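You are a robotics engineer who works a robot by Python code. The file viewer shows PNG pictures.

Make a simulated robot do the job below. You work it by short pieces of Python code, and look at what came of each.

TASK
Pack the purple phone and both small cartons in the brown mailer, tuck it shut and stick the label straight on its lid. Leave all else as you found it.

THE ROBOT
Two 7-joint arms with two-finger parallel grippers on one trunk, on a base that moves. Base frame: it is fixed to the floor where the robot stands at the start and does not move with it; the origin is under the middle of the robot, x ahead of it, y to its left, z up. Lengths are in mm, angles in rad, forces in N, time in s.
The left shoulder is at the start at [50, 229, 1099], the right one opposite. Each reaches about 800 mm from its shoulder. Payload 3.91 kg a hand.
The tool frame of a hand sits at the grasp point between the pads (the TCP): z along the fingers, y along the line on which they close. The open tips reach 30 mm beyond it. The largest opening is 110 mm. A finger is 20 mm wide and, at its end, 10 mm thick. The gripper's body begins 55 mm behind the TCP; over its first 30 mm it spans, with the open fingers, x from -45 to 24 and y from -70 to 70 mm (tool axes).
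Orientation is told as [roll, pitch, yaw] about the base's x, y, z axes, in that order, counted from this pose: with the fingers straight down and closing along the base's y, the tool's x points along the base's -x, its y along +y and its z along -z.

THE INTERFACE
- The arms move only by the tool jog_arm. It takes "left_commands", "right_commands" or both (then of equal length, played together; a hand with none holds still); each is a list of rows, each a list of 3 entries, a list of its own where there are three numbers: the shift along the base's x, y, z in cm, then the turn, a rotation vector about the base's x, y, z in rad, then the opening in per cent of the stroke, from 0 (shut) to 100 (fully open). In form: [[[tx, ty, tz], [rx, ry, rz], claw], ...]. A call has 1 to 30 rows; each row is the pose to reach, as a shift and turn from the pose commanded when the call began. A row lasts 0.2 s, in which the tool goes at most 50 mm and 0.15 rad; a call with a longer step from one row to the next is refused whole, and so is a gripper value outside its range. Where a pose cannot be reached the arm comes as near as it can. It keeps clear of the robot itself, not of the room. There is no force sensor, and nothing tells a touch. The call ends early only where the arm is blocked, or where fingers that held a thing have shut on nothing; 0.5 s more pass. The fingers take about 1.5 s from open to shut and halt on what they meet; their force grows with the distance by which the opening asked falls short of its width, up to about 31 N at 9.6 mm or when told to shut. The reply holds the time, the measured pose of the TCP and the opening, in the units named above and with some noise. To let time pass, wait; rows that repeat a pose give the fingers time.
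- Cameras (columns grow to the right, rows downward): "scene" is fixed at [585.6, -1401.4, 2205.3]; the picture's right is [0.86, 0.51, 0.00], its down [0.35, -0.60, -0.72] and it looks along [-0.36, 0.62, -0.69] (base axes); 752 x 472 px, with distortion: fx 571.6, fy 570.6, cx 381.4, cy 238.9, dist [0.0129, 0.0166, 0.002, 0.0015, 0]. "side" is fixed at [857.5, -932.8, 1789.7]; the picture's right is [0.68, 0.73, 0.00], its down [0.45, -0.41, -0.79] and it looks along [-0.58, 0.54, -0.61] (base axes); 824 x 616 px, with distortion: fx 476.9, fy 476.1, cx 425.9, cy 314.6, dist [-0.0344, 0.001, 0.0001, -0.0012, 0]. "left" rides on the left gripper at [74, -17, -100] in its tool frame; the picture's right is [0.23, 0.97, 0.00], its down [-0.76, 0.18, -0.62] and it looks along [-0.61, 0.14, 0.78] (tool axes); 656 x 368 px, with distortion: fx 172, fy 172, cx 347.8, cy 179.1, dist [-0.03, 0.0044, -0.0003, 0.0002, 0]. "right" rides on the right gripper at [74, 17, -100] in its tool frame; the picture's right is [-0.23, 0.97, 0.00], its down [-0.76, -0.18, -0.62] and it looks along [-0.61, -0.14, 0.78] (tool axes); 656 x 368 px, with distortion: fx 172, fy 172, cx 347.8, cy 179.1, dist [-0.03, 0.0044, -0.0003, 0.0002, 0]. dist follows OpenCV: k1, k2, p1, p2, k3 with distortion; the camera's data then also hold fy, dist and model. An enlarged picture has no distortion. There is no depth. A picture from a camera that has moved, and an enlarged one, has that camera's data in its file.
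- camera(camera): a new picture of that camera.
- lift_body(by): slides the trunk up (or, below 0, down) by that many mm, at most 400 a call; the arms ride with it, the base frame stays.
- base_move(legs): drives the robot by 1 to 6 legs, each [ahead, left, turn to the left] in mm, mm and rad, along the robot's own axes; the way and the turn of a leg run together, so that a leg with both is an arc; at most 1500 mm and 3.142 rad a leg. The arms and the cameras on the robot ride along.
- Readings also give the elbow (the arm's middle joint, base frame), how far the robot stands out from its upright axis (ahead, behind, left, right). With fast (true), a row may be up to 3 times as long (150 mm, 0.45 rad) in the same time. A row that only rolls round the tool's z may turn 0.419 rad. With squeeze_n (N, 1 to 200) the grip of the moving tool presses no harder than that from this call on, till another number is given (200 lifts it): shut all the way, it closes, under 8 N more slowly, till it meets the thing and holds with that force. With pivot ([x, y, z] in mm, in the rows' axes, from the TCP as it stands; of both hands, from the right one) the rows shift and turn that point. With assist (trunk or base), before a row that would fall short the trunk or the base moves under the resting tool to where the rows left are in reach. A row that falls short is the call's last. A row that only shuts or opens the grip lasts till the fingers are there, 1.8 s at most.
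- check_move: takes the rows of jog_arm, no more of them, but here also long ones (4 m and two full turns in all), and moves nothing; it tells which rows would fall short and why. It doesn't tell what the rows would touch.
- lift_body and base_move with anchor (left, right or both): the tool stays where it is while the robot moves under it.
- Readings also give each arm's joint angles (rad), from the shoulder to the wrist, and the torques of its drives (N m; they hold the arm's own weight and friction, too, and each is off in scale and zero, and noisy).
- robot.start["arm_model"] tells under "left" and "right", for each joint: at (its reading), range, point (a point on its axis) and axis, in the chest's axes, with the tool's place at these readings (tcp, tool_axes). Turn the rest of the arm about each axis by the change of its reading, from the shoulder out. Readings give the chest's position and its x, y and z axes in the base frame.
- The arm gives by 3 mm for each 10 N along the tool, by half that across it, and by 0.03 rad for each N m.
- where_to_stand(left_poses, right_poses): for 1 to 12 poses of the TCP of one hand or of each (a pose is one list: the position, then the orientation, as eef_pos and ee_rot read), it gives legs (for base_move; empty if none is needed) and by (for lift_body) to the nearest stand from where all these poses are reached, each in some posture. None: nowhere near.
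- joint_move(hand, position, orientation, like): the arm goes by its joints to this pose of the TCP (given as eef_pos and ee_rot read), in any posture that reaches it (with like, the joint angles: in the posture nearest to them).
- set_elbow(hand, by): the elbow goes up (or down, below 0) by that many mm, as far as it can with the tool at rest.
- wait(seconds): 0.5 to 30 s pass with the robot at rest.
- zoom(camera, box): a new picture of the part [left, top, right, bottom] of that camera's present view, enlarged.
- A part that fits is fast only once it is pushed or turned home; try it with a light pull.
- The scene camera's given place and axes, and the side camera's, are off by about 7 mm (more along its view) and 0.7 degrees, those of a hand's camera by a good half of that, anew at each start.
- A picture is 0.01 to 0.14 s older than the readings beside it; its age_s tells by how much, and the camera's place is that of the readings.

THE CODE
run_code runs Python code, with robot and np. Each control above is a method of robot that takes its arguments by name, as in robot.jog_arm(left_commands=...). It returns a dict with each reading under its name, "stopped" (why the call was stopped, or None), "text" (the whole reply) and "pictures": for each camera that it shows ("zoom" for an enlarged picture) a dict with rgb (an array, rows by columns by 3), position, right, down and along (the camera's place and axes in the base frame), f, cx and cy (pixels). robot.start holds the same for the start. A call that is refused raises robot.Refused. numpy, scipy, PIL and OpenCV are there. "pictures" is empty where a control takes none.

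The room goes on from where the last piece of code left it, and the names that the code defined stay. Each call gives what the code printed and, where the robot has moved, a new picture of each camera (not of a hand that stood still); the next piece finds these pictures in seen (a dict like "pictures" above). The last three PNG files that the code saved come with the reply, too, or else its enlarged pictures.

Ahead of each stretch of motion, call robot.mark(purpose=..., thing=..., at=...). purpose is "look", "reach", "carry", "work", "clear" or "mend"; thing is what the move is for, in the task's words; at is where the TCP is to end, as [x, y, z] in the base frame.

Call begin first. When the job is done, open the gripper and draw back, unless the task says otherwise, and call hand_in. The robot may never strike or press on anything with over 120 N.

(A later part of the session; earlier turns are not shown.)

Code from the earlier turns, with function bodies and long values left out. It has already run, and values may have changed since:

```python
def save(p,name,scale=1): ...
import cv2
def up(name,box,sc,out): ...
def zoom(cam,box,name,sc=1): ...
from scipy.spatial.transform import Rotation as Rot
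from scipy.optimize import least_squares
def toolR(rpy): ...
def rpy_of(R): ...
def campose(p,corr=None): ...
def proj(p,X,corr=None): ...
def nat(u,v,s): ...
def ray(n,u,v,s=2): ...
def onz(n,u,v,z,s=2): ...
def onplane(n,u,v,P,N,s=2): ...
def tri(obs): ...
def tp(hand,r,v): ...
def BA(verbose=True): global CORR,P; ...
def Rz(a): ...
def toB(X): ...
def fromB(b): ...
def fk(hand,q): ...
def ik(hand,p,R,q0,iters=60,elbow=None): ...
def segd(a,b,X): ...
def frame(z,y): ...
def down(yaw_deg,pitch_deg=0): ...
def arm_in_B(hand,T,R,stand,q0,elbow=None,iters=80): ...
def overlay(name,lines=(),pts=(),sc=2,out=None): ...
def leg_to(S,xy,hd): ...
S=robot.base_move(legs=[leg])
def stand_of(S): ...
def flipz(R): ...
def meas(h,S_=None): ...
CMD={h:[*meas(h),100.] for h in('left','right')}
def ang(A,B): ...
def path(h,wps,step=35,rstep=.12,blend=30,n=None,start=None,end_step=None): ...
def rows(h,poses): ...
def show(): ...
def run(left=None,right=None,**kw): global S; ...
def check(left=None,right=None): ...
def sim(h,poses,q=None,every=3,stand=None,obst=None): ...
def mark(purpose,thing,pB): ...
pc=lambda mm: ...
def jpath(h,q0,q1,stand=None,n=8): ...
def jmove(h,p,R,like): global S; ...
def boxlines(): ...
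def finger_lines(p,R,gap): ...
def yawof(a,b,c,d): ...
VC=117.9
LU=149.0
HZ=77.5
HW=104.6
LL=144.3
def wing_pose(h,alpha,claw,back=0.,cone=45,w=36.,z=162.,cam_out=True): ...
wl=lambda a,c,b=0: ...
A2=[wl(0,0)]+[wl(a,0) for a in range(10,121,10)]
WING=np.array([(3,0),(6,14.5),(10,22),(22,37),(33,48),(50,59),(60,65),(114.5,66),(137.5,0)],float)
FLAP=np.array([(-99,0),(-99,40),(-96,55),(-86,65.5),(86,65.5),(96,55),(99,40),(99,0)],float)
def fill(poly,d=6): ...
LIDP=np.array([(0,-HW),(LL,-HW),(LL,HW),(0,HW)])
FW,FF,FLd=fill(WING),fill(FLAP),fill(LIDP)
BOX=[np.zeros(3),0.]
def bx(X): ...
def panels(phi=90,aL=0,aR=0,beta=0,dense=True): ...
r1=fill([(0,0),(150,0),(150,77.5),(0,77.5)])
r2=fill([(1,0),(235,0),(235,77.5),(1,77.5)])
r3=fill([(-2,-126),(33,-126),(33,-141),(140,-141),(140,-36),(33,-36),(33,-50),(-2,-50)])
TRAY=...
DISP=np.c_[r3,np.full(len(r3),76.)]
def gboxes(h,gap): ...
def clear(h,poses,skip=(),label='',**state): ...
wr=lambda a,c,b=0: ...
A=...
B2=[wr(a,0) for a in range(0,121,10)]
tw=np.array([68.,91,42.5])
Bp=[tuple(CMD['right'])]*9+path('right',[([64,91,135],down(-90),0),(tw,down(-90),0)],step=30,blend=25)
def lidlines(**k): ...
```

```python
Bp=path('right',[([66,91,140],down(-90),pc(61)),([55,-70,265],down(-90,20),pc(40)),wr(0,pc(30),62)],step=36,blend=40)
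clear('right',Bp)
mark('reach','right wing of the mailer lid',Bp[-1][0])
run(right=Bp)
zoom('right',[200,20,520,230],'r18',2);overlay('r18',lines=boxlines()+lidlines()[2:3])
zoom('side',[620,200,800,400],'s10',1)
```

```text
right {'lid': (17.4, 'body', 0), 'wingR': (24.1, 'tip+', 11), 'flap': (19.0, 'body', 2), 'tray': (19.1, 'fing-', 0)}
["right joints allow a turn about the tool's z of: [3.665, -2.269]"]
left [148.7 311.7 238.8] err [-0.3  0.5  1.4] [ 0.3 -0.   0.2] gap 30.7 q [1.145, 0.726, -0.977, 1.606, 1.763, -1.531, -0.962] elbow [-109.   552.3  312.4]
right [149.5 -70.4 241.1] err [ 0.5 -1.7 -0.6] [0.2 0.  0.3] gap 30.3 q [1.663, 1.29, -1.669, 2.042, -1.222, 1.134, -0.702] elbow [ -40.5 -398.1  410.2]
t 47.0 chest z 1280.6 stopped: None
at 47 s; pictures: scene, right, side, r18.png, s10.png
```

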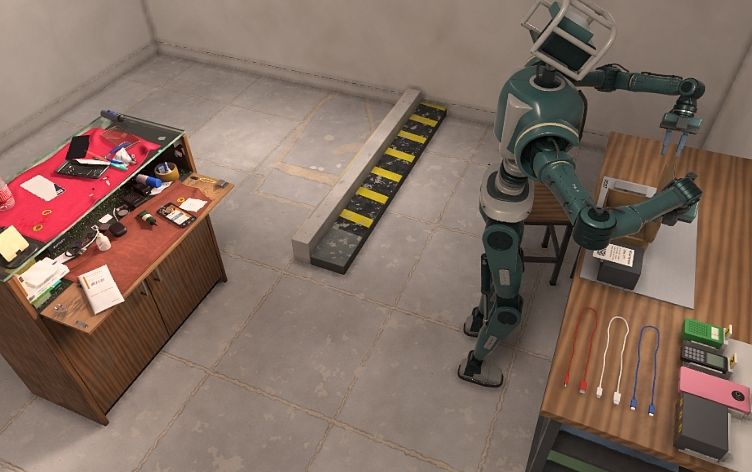

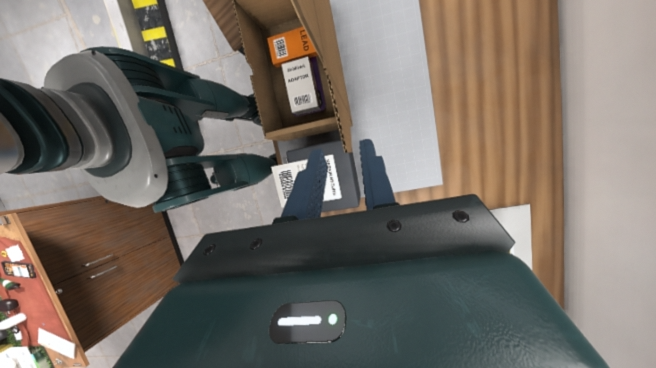

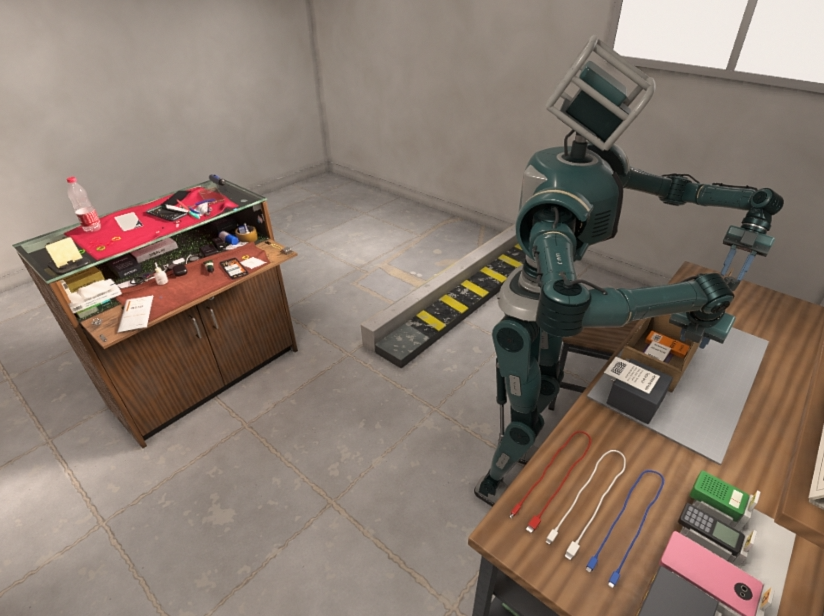

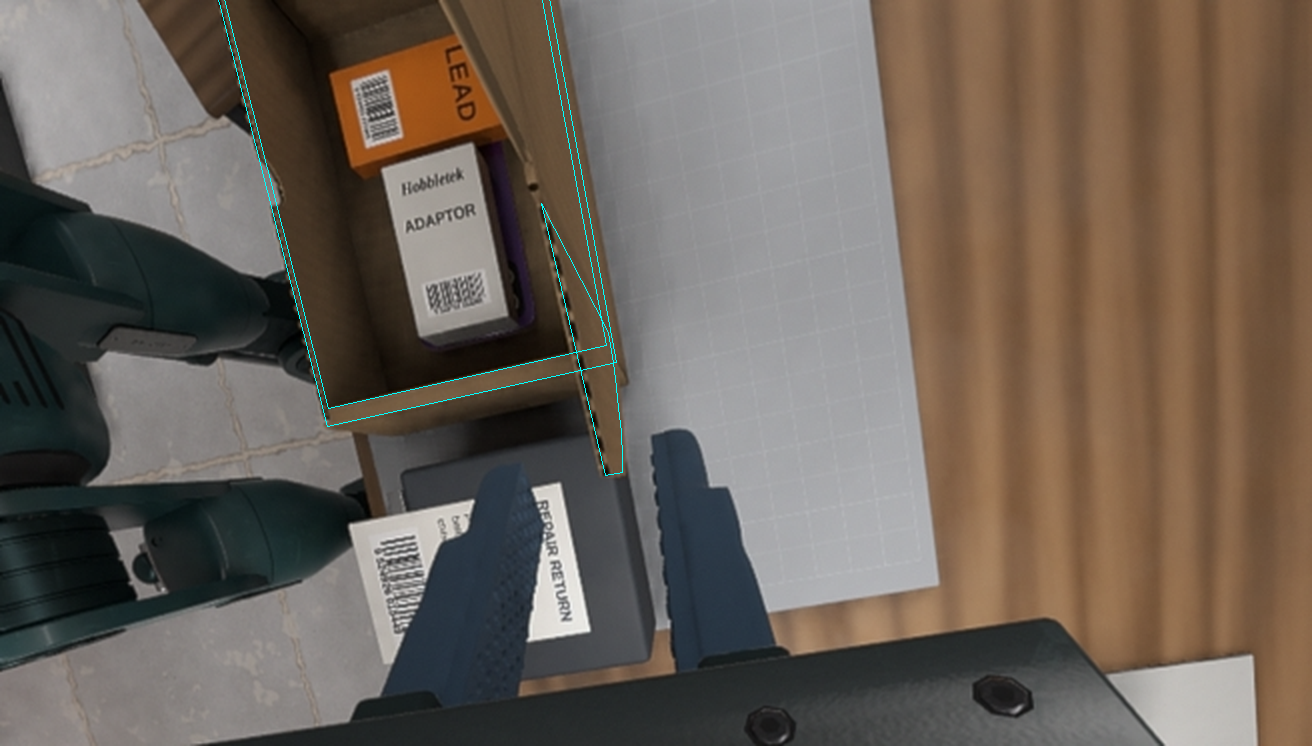

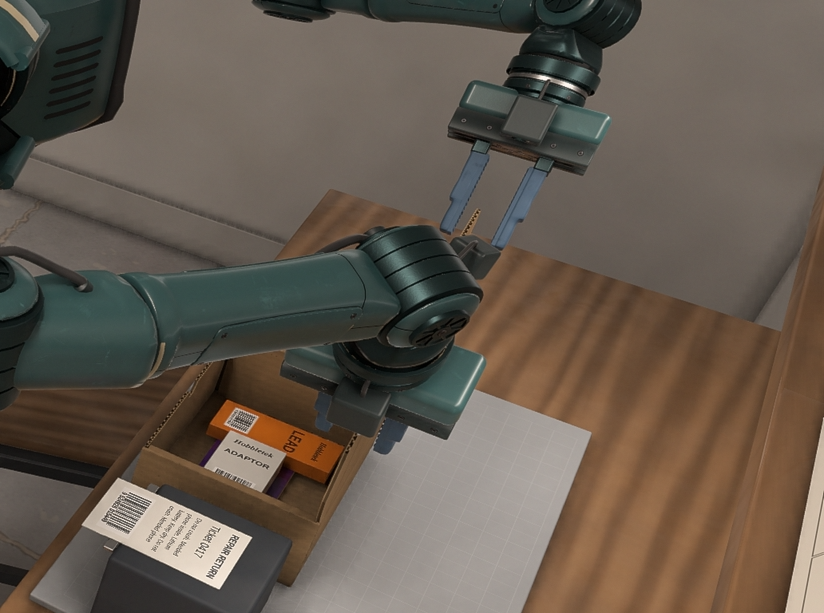

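```python
G=pc(5)
def ins(f): return [f(0,pc(26),50),f(0,pc(22),28),f(0,pc(18),8),f(0,pc(16),0),f(0,G,0)]
mark('reach','wings of the mailer lid',wl(0,G)[0])
run(left=ins(wl),right=ins(wr))
mark('work','wings of the mailer lid',wl(45,G)[0])
al=[3,9,16,23,30,37,42,45]
run(left=[wl(a,G) for a in al],right=[wr(a,G) for a in al])
zoom('right',[170,0,560,230],'r18',2);overlay('r18',lines=boxlines()+lidlines(aL=45,aR=45)[2:3])
zoom('left',[170,0,560,230],'l18',2);overlay('l18',lines=boxlines()+lidlines(aL=45,aR=45)[1:2])
zoom('side',[620,200,800,400],'s10',1);overlay('s10',lines=boxlines()+lidlines(aL=45,aR=45),sc=1)
```

```text
["left joints allow a turn about the tool's z of: [1.92, -4.014]", "right joints allow a turn about the tool's z of: [3.665, -2.269]"]
left [150.4 275.4 186.3] err [ 1.4 -0.3 -0.3] [-0.  -0.1  0. ] gap 5.1 q [1.056, 0.663, -1.025, 1.62, 1.672, -1.424, -0.951] elbow [-102.5  539.5  286.1]
right [150.3 -38.1 187.4] err [ 1.3 -0.4 -0.6] [ 0.   0.1 -0.2] gap 7.9 q [1.55, 1.19, -1.717, 2.033, -1.346, 0.983, -0.634] elbow [ -14.7 -378.4  397.6]
t 48.8 chest z 1280.6 stopped: None
["left joints allow a turn about the tool's z of: [3.316, -3.491]", "right joints allow a turn about the tool's z of: [2.269, -4.014]"]
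left [111.  260.2 186.3] err [-0.4  0.1 -0.3] [0.1 0.  0.1] gap 5.8 q [0.953, 0.826, -1.061, 2.124, 1.131, -1.203, 0.18] elbow [-147.7  569.2  278.8]
right [113.7 -22.9 189.9] err [ 0.8 -0.2  1.9] [ 0.3 -0.2 -0.2] gap 5.5 q [1.567, 1.197, -1.777, 2.41, -2.089, 1.021, 0.766] elbow [ -17.6 -378.4  397.1]
t 50.8 chest z 1279.2 stopped: None
at 51 s; pictures: scene, right, left, side, r18.png, l18.png, s10.png
```

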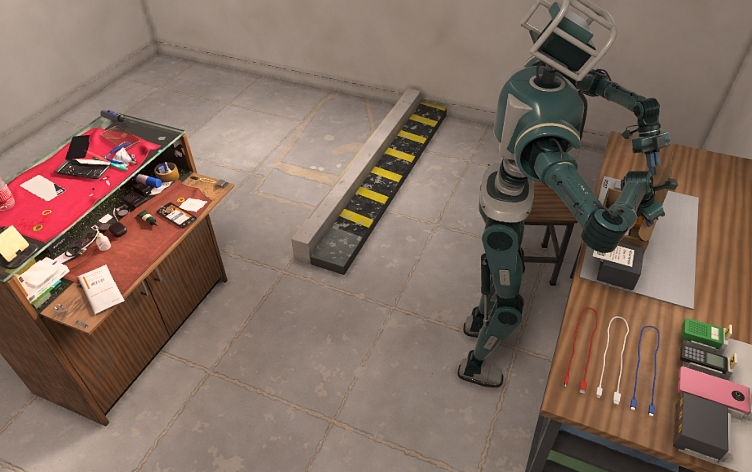

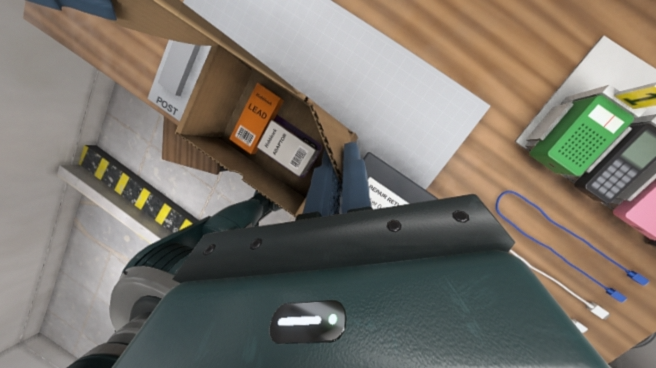

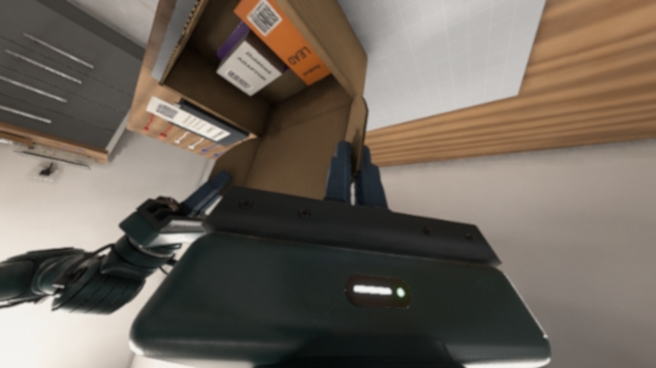

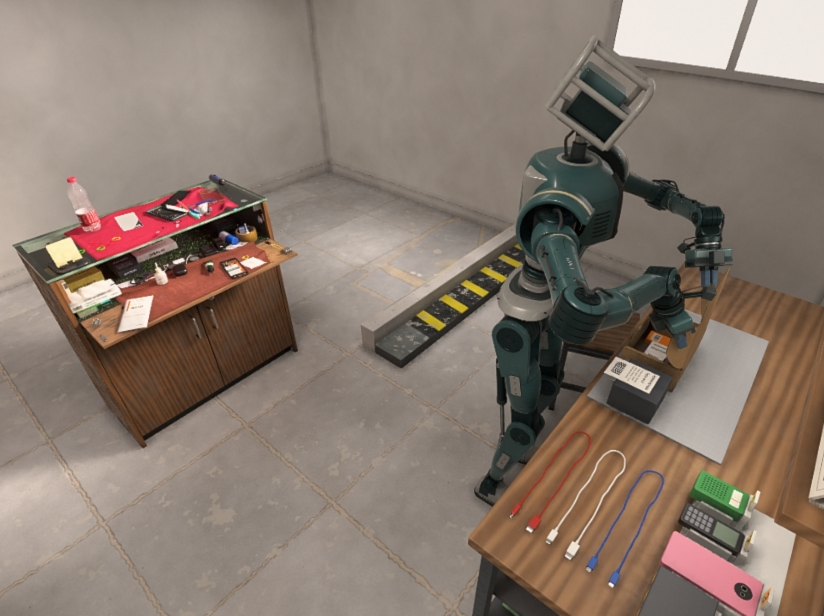

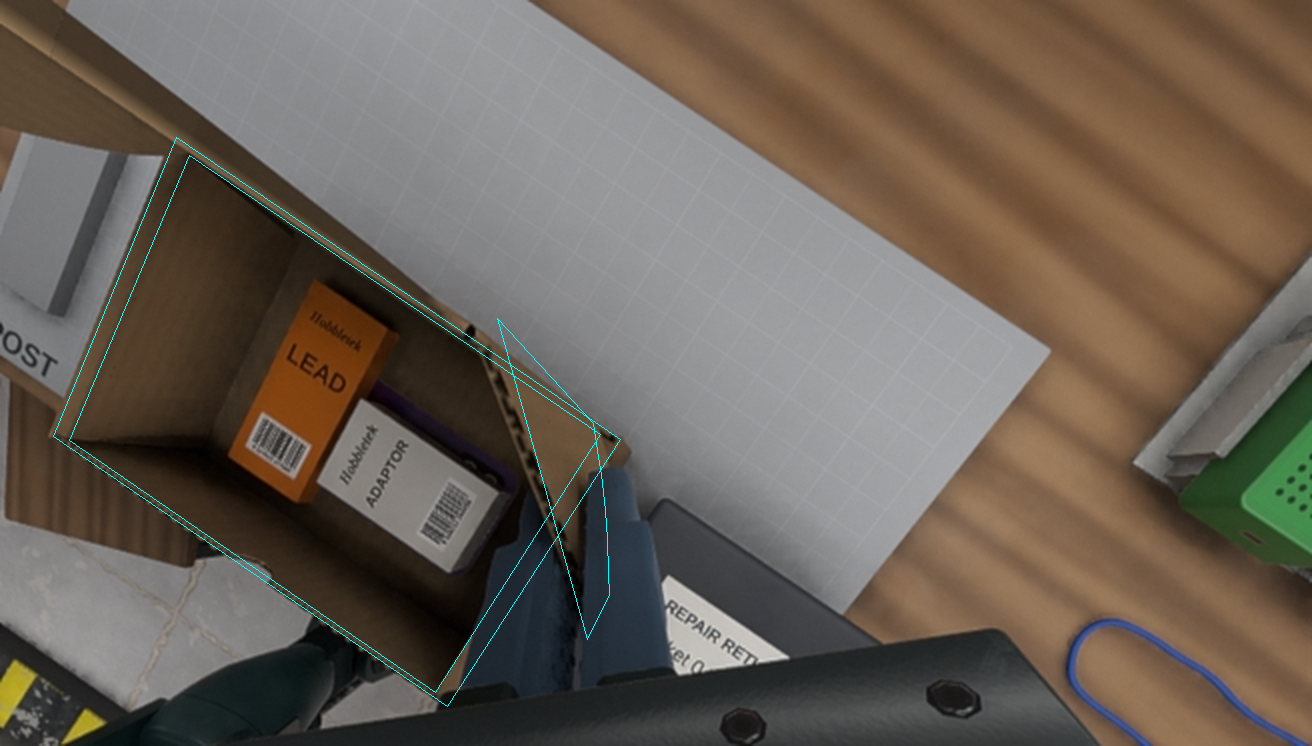

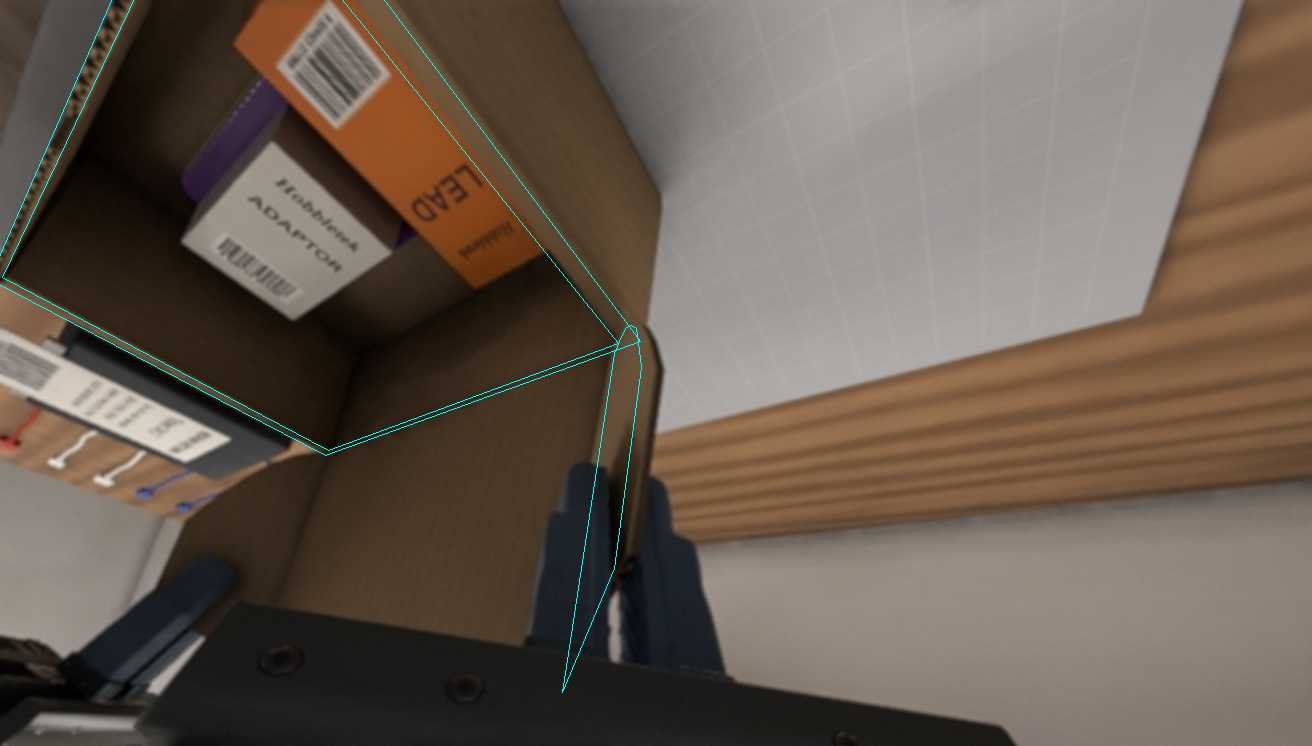

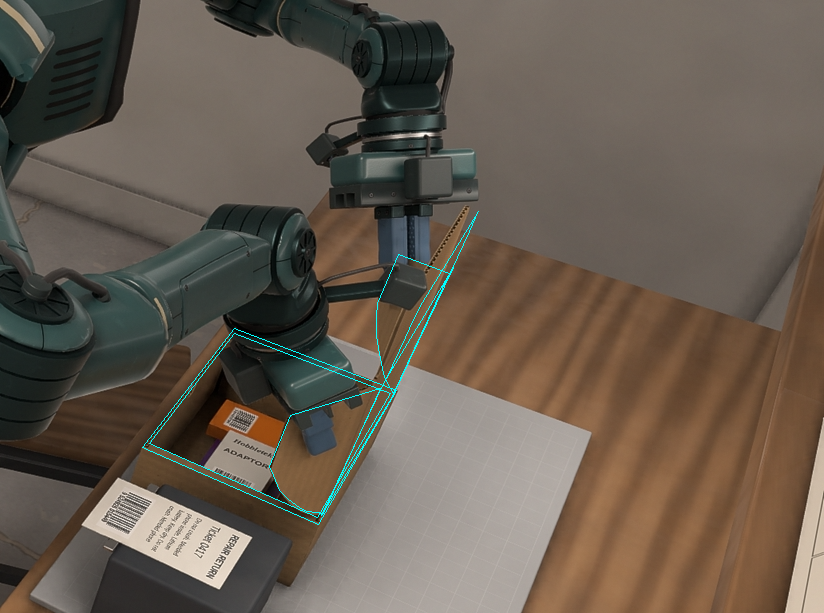

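```python
al=[49,56,63,70,77,84,91,97,100]
A=[wl(a,G) for a in al];Bp=[wr(a,G) for a in al]
check(left=A,right=Bp)
mark('work','wings of the mailer lid',A[-1][0])
run(left=A,right=Bp)
zoom('right',[170,0,560,230],'r19',2);zoom('left',[170,0,560,230],'l19',2);overlay('l19',lines=boxlines()+lidlines(aL=100,aR=100)[1:3])
run(left=[wl(100,pc(56))],right=[wr(100,pc(56))])
zoom('right',[170,0,560,230],'r18',2);overlay('r18',lines=boxlines()+lidlines(aL=90,aR=90)[1:3])
zoom('left',[170,0,560,230],'l18',2);overlay('l18',lines=boxlines()+lidlines(aL=90,aR=90)[1:3])
```

```text
every row is in reach
["left joints allow a turn about the tool's z of: [5.411, -2.094]", "right joints allow a turn about the tool's z of: [1.047, -5.411]"]
left [ 96.3 213.4 187.8] err [-0.3  0.1  1.2] [-0.2  0.1 -0.1] gap 5.4 q [0.906, 0.393, -1.166, 2.203, 0.461, -1.904, 1.309] elbow [-78.  465.9 228.7]
right [ 98.4  21.5 189.4] err [-0.3 -0.7  1.4] [ 0.1 -0.4 -0.1] gap 5.5 q [1.456, 0.656, -1.662, 2.354, -2.218, 1.775, 2.046] elbow [  81.2 -250.7  368.1]
t 52.9 chest z 1280.3 stopped: None
["left joints allow a turn about the tool's z of: [5.411, -2.094]", "right joints allow a turn about the tool's z of: [1.047, -5.411]"]
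left [ 96.6 213.8 187.5] err [0.  0.5 0.9] [ 0.2  0.3 -0.2] gap 55.9 q [0.909, 0.389, -1.168, 2.197, 0.463, -1.909, 1.306] elbow [-81.9 464.6 229.9]
right [ 99.3  22.6 188.6] err [0.5 0.4 0.6] [-0.1  0.1 -0.2] gap 55.9 q [1.454, 0.654, -1.658, 2.349, -2.21, 1.775, 2.04] elbow [  85.1 -249.4  369.2]
t 53.9 chest z 1280.3 stopped: None
at 54 s; pictures: scene, right, left, side, l19.png, r18.png, l18.png
```

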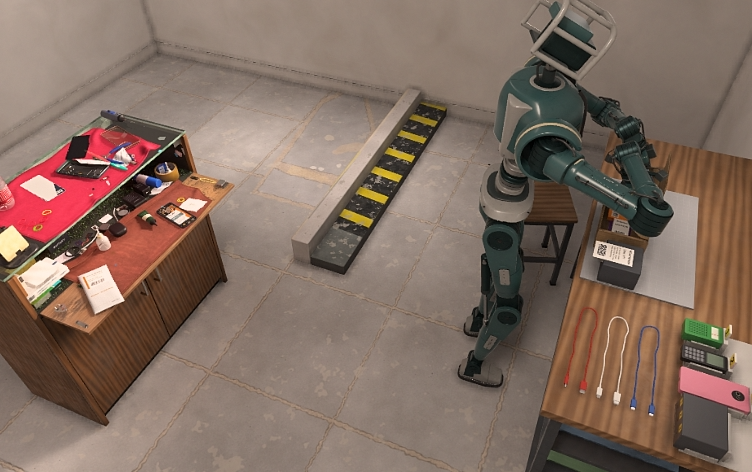

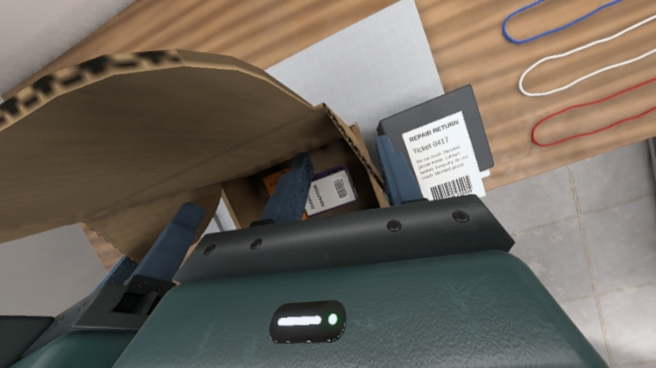

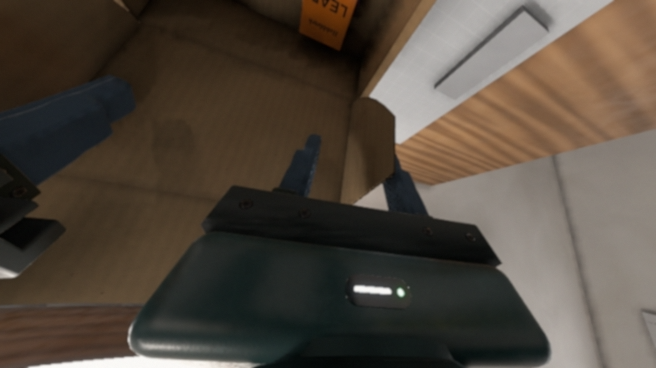

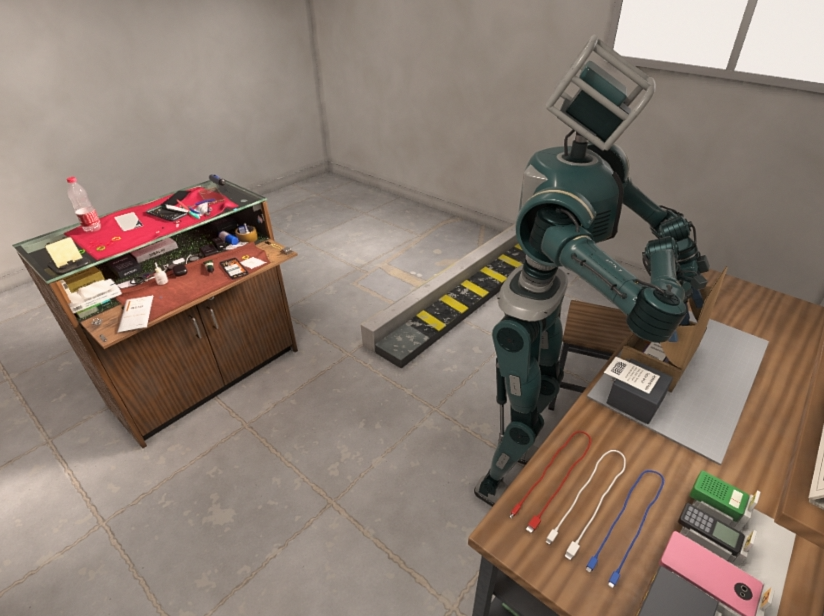

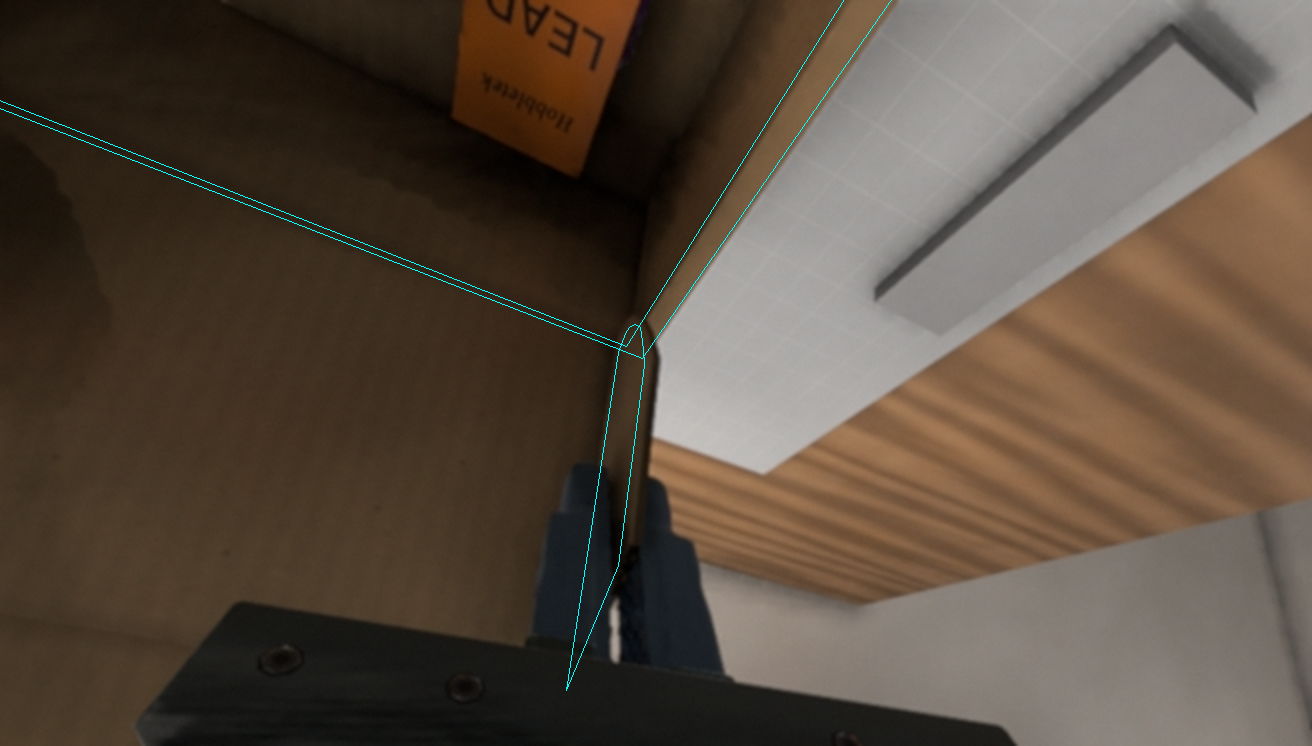

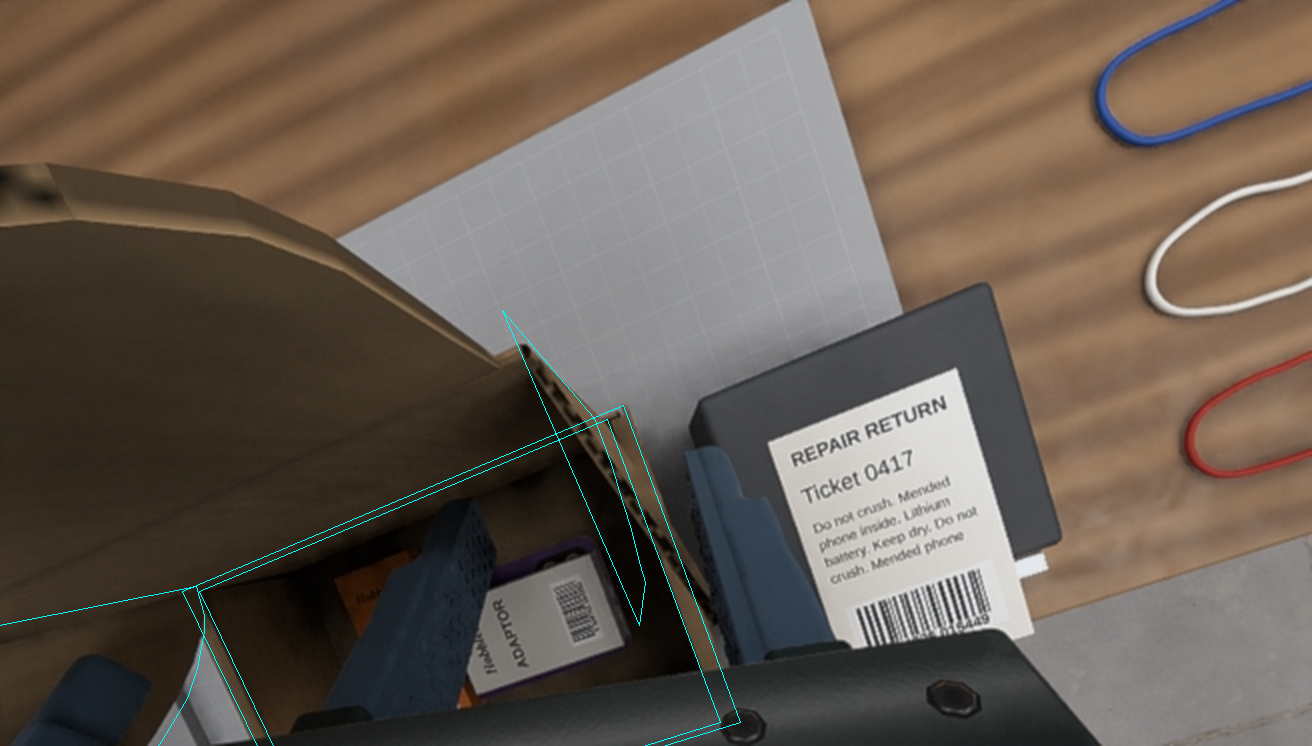

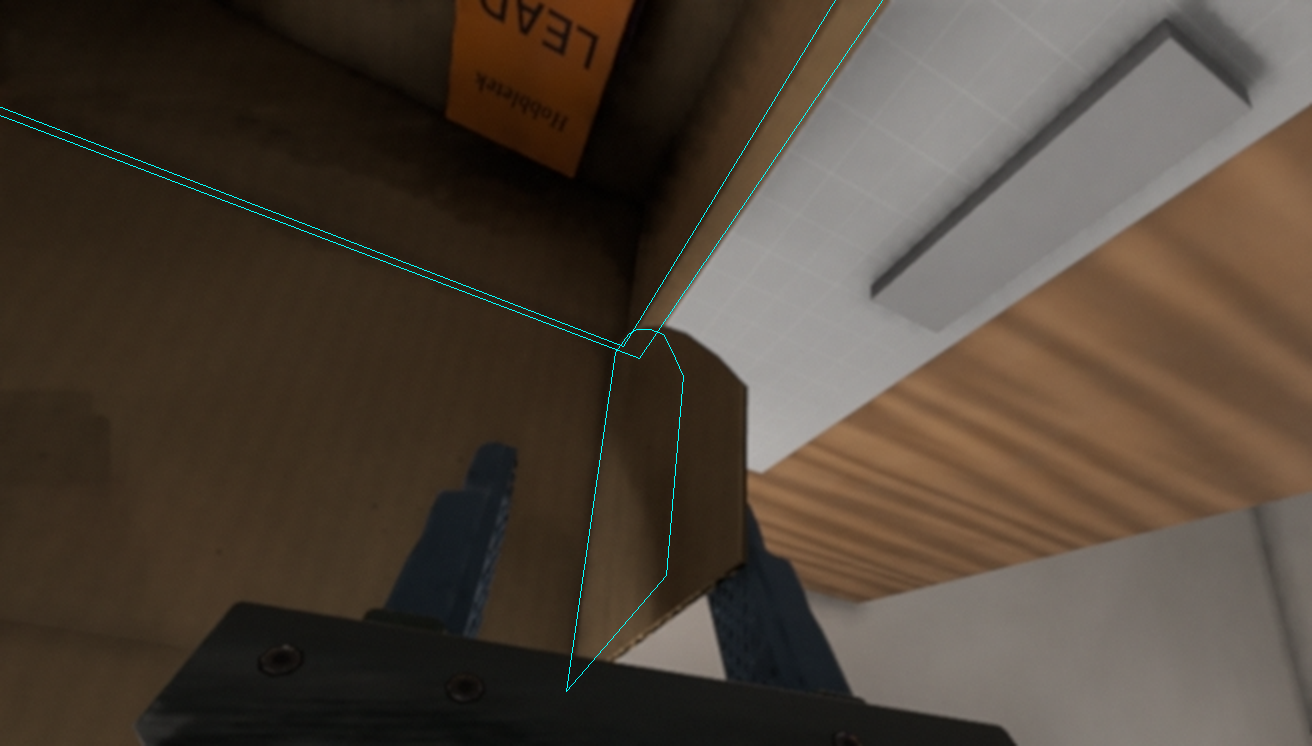

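```python
def fit(obs,x0,fixed={}):
    """obs: (picture,u,v,scale,panel,index)"""
    ks=list(x0)
    def res(x):
        p=panels(dense=False,**dict(zip(ks,x)),**fixed);r=[]
        for n,u,v,s,pn,i in obs:
            C,d=ray(n,u,v,s);r+=list(np.cross(fromB(p[pn][i])-C,d))
        return r
    s=least_squares(res,list(x0.values()));print(dict(zip(ks,s.x.round(1).tolist())),np.linalg.norm(s.fun.reshape(-1,3),axis=1));return dict(zip(ks,s.x))
F=fit([('l18',745,386,2,'wingL',6),('l18',742,566,2,'wingL',7),('r18',524,350,2,'wingR',8)],dict(phi=88,aL=75),dict(aR=75))
p,R=meas('left');print((panels(dense=False,**F)['wingL'][7]-p)@R)
zoom('left',[350,110,450,210],'l20',1);zoom('right',[330,110,440,220],'r20',1);zoom('side',[640,300,730,390],'s10',1)
```

```text
{'phi': 86.7, 'aL': 74.8} [0.8 1.4 1.2]
[10.5 28.8 -7.9]
at 54 s; pictures: l20.png, r20.png, s10.png
```

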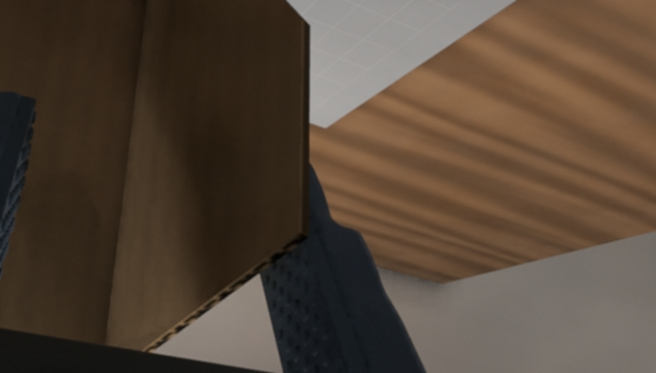

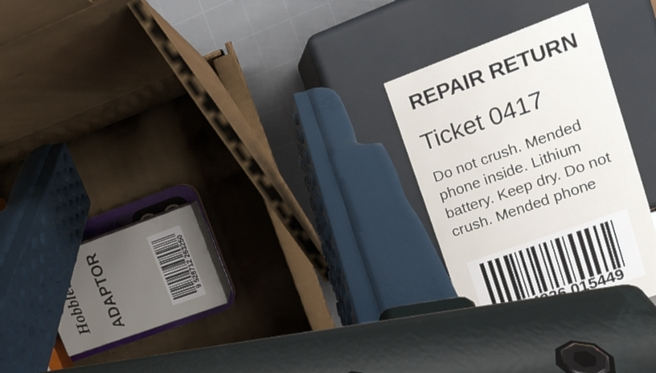

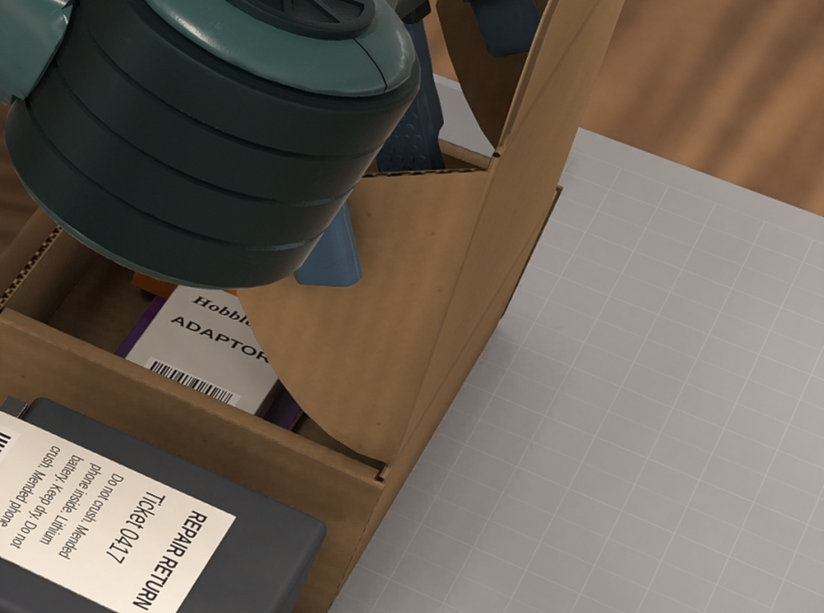

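```python
clear('left',[wl(100,pc(100))],phi=86.7,aL=60,aR=75)
mark('look','left wing of the mailer lid',wl(100,0)[0])
run(left=[wl(100,pc(100))])
zoom('left',[170,0,560,230],'l18',2);overlay('l18',lines=lidlines(phi=86.7,aL=60,aR=90)[1:2])
```

```text
left {'lid': (11.9, 'tip-', 0), 'wingL': (6.4, 'fing+', 0)}
["left joints allow a turn about the tool's z of: [5.411, -2.094]"]
left [ 96.8 213.5 187.5] err [0.2 0.3 0.9] [ 0.2  0.4 -0.2] gap 100.2 q [0.909, 0.391, -1.168, 2.197, 0.463, -1.908, 1.304] elbow [-81.9 464.6 229.9]
right [ 99.2  22.4 188.7] err [0.5 0.2 0.7] [-0.1  0.1 -0.2] gap 55.9 q [1.454, 0.654, -1.658, 2.349, -2.208, 1.775, 2.042] elbow [  85.1 -249.4  369.2]
t 54.9 chest z 1280.3 stopped: None
at 55 s; pictures: scene, left, side, l18.png
```

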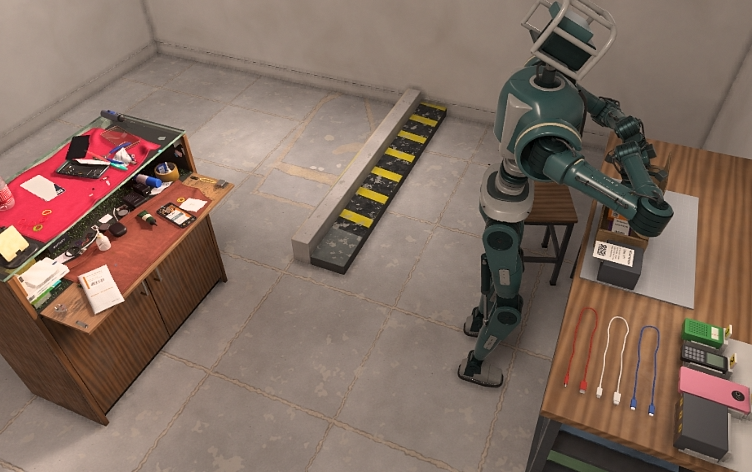

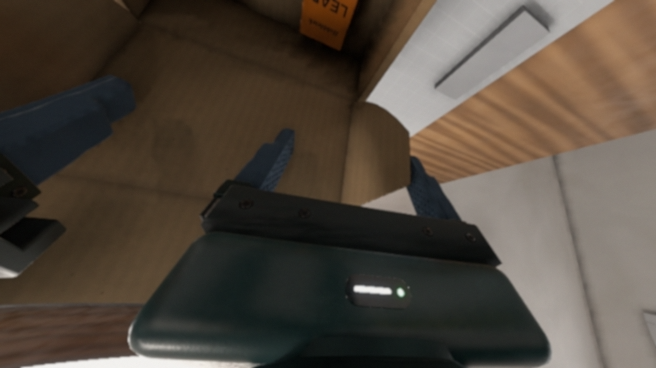

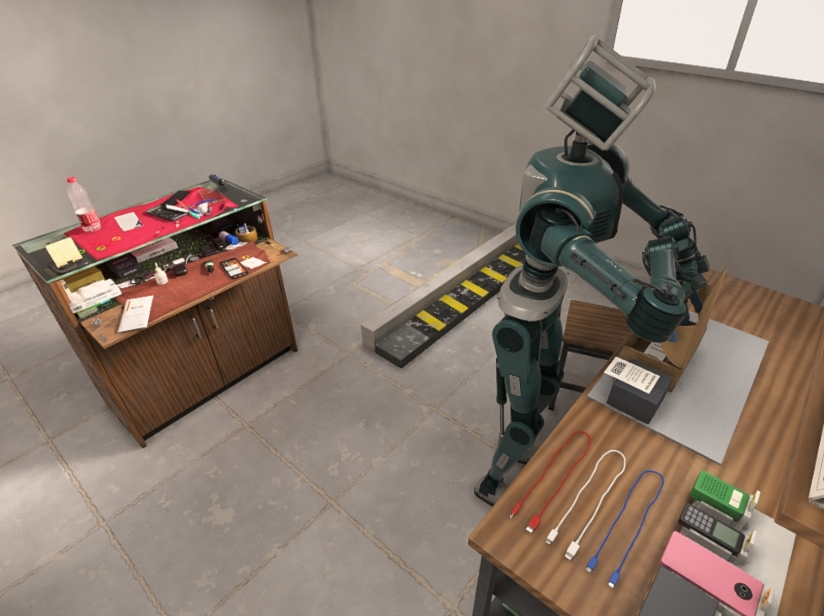

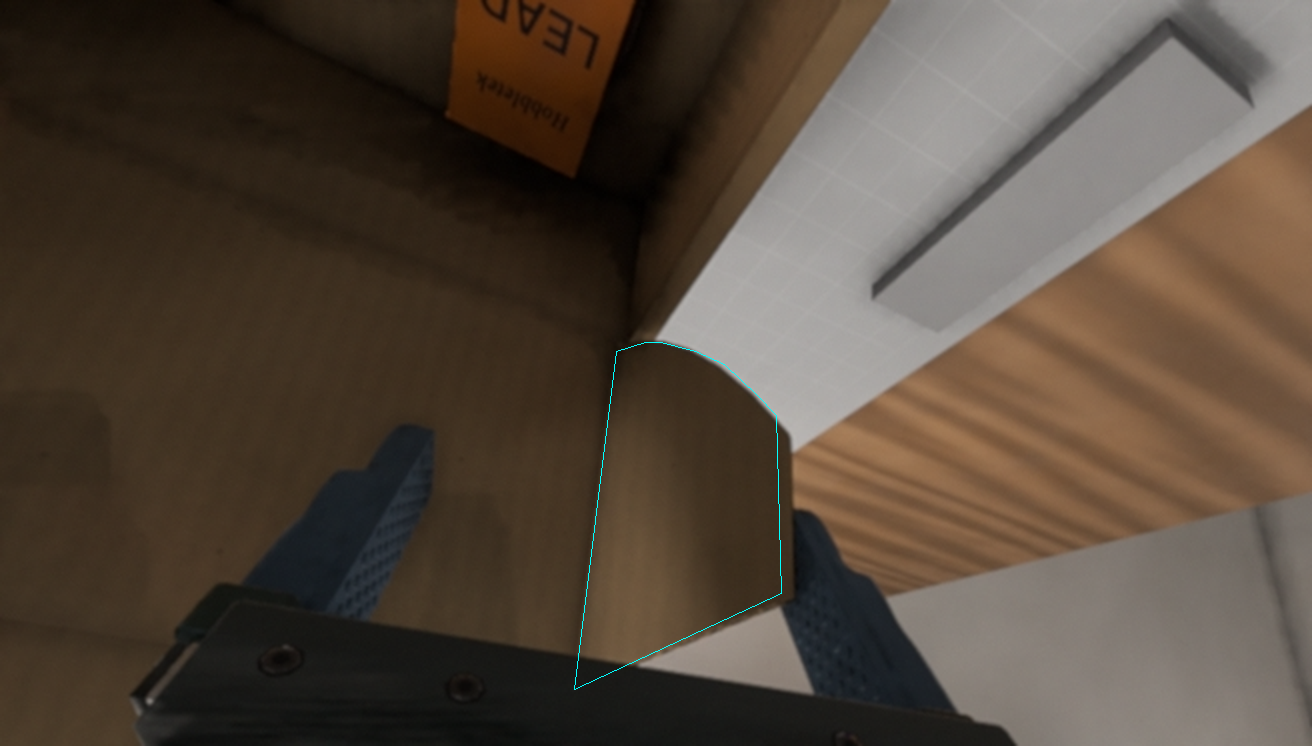

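```python
F=fit([('l18',792,438,2,'wingL',6),('l18',791,598,2,'wingL',7)],dict(aL=60),dict(phi=86.7,aR=75))
p,R=meas('left');print((panels(dense=False,phi=86.7,**F)['wingL'][7]-p)@R)
zoom('left',[370,120,460,210],'l20',1);zoom('right',[40,170,240,330],'r20',2);zoom('scene',[635,135,695,195],'c20',1)
```

```text
{'aL': 51.0} [1.8 2.3]
[-3.2 50.7  0.8]
at 55 s; pictures: l20.png, r20.png, c20.png
```

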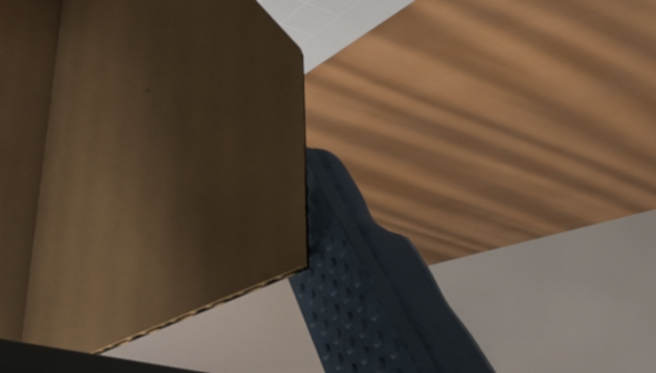

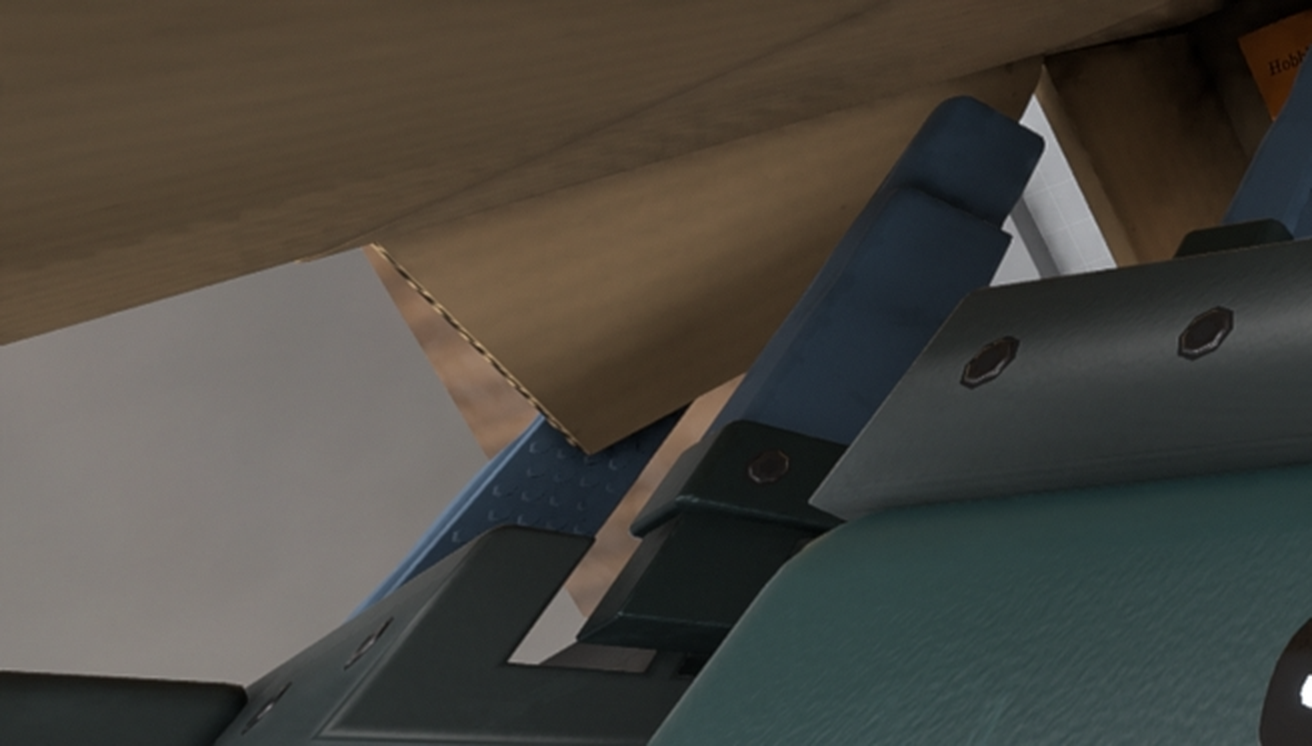

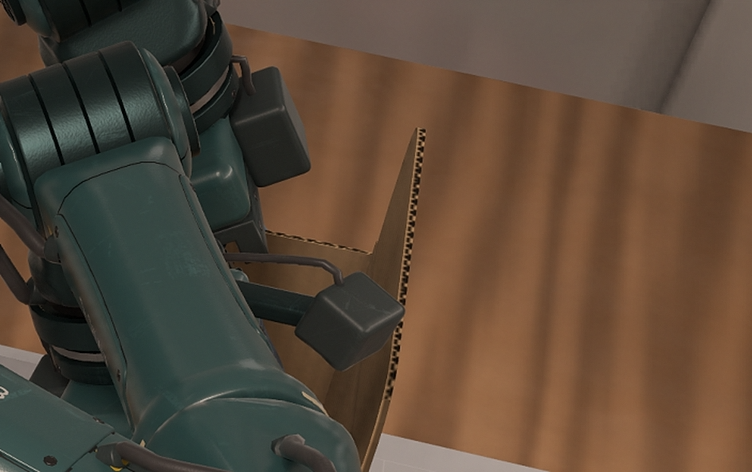

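```python
def Rv(deg): return Rot.from_rotvec([0,np.radians(deg),0]).as_matrix()
def lidpose(pose,phi):
    H=np.array([LU,VC,HZ]);Q=Rv(phi-90);p,R,c=pose;return (H+Q@(p-H),Q@R,c)
def WL(phi,c,back=0,a=91,cone=46,w=42,s=70): return lidpose(wing_pose('left',a,c,back,cone,w,HZ+s),phi)
def WR(phi,c,back=0,a=93,cone=34,w=40,s=84): return lidpose(wing_pose('right',a,c,back,cone,w,HZ+s,cam_out=False),phi)
for ph in(86,70,52,48):
    clear('left',[WL(ph,pc(3))],skip=[('tip','wingL'),('fing','wingL')],label=ph,phi=ph,aL=91,aR=91);clear('right',[WR(ph,pc(5))],skip=[('tip','wingR'),('fing','wingR')],label=ph,phi=ph,aL=91,aR=91)
for b in(60,75,90,105,115): clear('left',[WL(52,pc(3))],skip=[('tip','wingL'),('fing','wingL')],label=b,phi=52,aL=91,aR=91,beta=b)
A=[WL(p,0) for p in np.linspace(86,52,8)];Bp=[WR(p,0) for p in np.linspace(86,52,8)]+[WR(52,0,30),WR(52,0,60)]
check(left=A,right=Bp)
sd=stand_of(S)
for sd2 in [(-440,85,0,180),(-460,85,5,180)]:
    print(sd2)
    for h,pp in(('left',A+[WL(52,0,40),WL(52,0,80)]),('right',Bp)):
        q=np.array(S[h+'_joint angles'])
        for t in np.linspace(0,1,8): q=sim(h,[tuple(CMD[h])],q=q,every=0,stand=tuple(np.array(sd)*(1-t)+np.array(sd2)*t))
        sim(h,pp,q=q,stand=sd2)
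```

```text
86 left {'wingL': (17.1, 'fbase-', 0)}
86 right {'wingR': (25.2, 'fbase+', 0)}
70 left {'wingL': (17.1, 'fbase-', 0)}
70 right {'wingR': (25.2, 'fbase+', 0)}
52 left {'wingL': (17.1, 'fbase-', 0), 'tray': (19.3, 'tip+', 0)}
52 right {'wingR': (25.2, 'fbase+', 0)}
48 left {'wingL': (17.1, 'fbase-', 0), 'tray': (13.1, 'fbase+', 0)}
48 right {'wingR': (25.2, 'fbase+', 0), 'tray': (25.7, 'tip+', 0)}
60 left {'wingL': (17.1, 'fbase-', 0), 'flap': (21.5, 'block', 0), 'tray': (19.3, 'tip+', 0)}
75 left {'wingL': (17.1, 'fbase-', 0), 'flap': (8.2, 'block', 0), 'tray': (19.3, 'tip+', 0)}
90 left {'wingL': (17.1, 'fbase-', 0), 'flap': (16.2, 'block', 0), 'tray': (19.3, 'tip+', 0)}
105 left {'wingL': (17.1, 'fbase-', 0), 'flap': (15.3, 'fing-', 0), 'tray': (19.3, 'tip+', 0)}
115 left {'wingL': (17.1, 'fbase-', 0), 'flap': (10.3, 'fing-', 0), 'tray': (19.3, 'tip+', 0)}
right hand would fall short: row 6, 7, 8, 9, 10 (row 6: the arm would meet the robot's body; short by 3.0 mm and 0.017 rad; no clear posture reaches the last pose from here; it does with the base -100.0 mm ahead and 0.0 to the left; with assist the robot looks for a place from which the rows are in reach)
(-440, 85, 0, 180)
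0 [ 79. 221. 164.] err 0 clr 215 elbow [-192.  488.  239.] [0.85, 0.65, -1.13, 2.03, 0.24, -1.43, 1.19]
3 [ 60. 221. 143.] err 0 clr 260 elbow [-223.  498.  216.] [0.7, 0.69, -1.23, 2.08, -0.2, -1.32, 1.37]
6 [ 46. 221. 119.] err 0 clr 295 elbow [-251.  496.  193.] [0.57, 0.69, -1.31, 2.0, -0.68, -1.24, 1.6]
9 [-37. 220. 118.] err 0 clr 378 elbow [-291.  508.  181.] [0.41, 0.74, -1.4, 2.15, -0.96, -1.39, 1.65]
0 [ 85.  16. 182.] err 0 clr 186 elbow [-106. -266.  375.] [1.48, 0.47, -1.69, 1.84, -2.36, 1.38, 1.55]
3 [ 61.  16. 163.] err 0 clr 239 elbow [-110. -269.  352.] [1.41, 0.48, -1.82, 2.0, -2.77, 1.46, 1.8]
6 [ 42.  16. 138.] err 0 clr 266 elbow [ -83. -165.  441.] [1.75, 0.11, -2.46, 2.01, -2.84, 1.51, 2.52]
7 [ 37.  16. 128.] err 8 clr 265 elbow [ -82. -133.  438.] [1.74, -0.0, -2.55, 1.99, -2.84, 1.59, 2.66]
9 [-20.  18. 147.] err 0 clr 285 elbow [ -82. -124.  440.] [1.74, -0.03, -2.52, 2.17, -2.81, 1.78, 2.69]
(-460, 85, 5, 180)
0 [ 79. 221. 164.] err 0 clr 215 elbow [-218.  474.  238.] [0.91, 0.52, -1.16, 1.87, 0.26, -1.36, 1.12]
3 [ 60. 221. 143.] err 0 clr 260 elbow [-251.  485.  212.] [0.77, 0.57, -1.24, 1.94, -0.16, -1.24, 1.31]
6 [ 46. 221. 119.] err 0 clr 295 elbow [-281.  483.  186.] [0.62, 0.57, -1.3, 1.87, -0.64, -1.14, 1.55]
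9 [-37. 220. 118.] err 0 clr 378 elbow [-326.  499.  173.] [0.46, 0.65, -1.38, 2.06, -0.9, -1.27, 1.61]
0 [ 85.  16. 182.] err 0 clr 186 elbow [-108. -266.  376.] [1.48, 0.57, -1.69, 1.85, -2.36, 1.37, 1.55]
3 [ 61.  16. 163.] err 0 clr 239 elbow [-112. -268.  353.] [1.4, 0.58, -1.81, 2.0, -2.77, 1.45, 1.79]
6 [ 42.  16. 138.] err 0 clr 266 elbow [ -83. -160.  446.] [1.77, 0.19, -2.5, 2.02, -2.84, 1.5, 2.54]
7 [ 37.  16. 128.] err 16 clr 265 elbow [ -82. -134.  437.] [1.74, 0.11, -2.55, 1.99, -2.84, 1.59, 2.65]
8 [  9.  17. 138.] err 7 clr 277 elbow [ -82. -130.  439.] [1.74, 0.1, -2.55, 2.09, -2.84, 1.68, 2.67]
9 [-20.  18. 147.] err 0 clr 285 elbow [ -82. -125.  439.] [1.74, 0.08, -2.54, 2.18, -2.83, 1.78, 2.69]
at 55 s; pictures: scene, side
```

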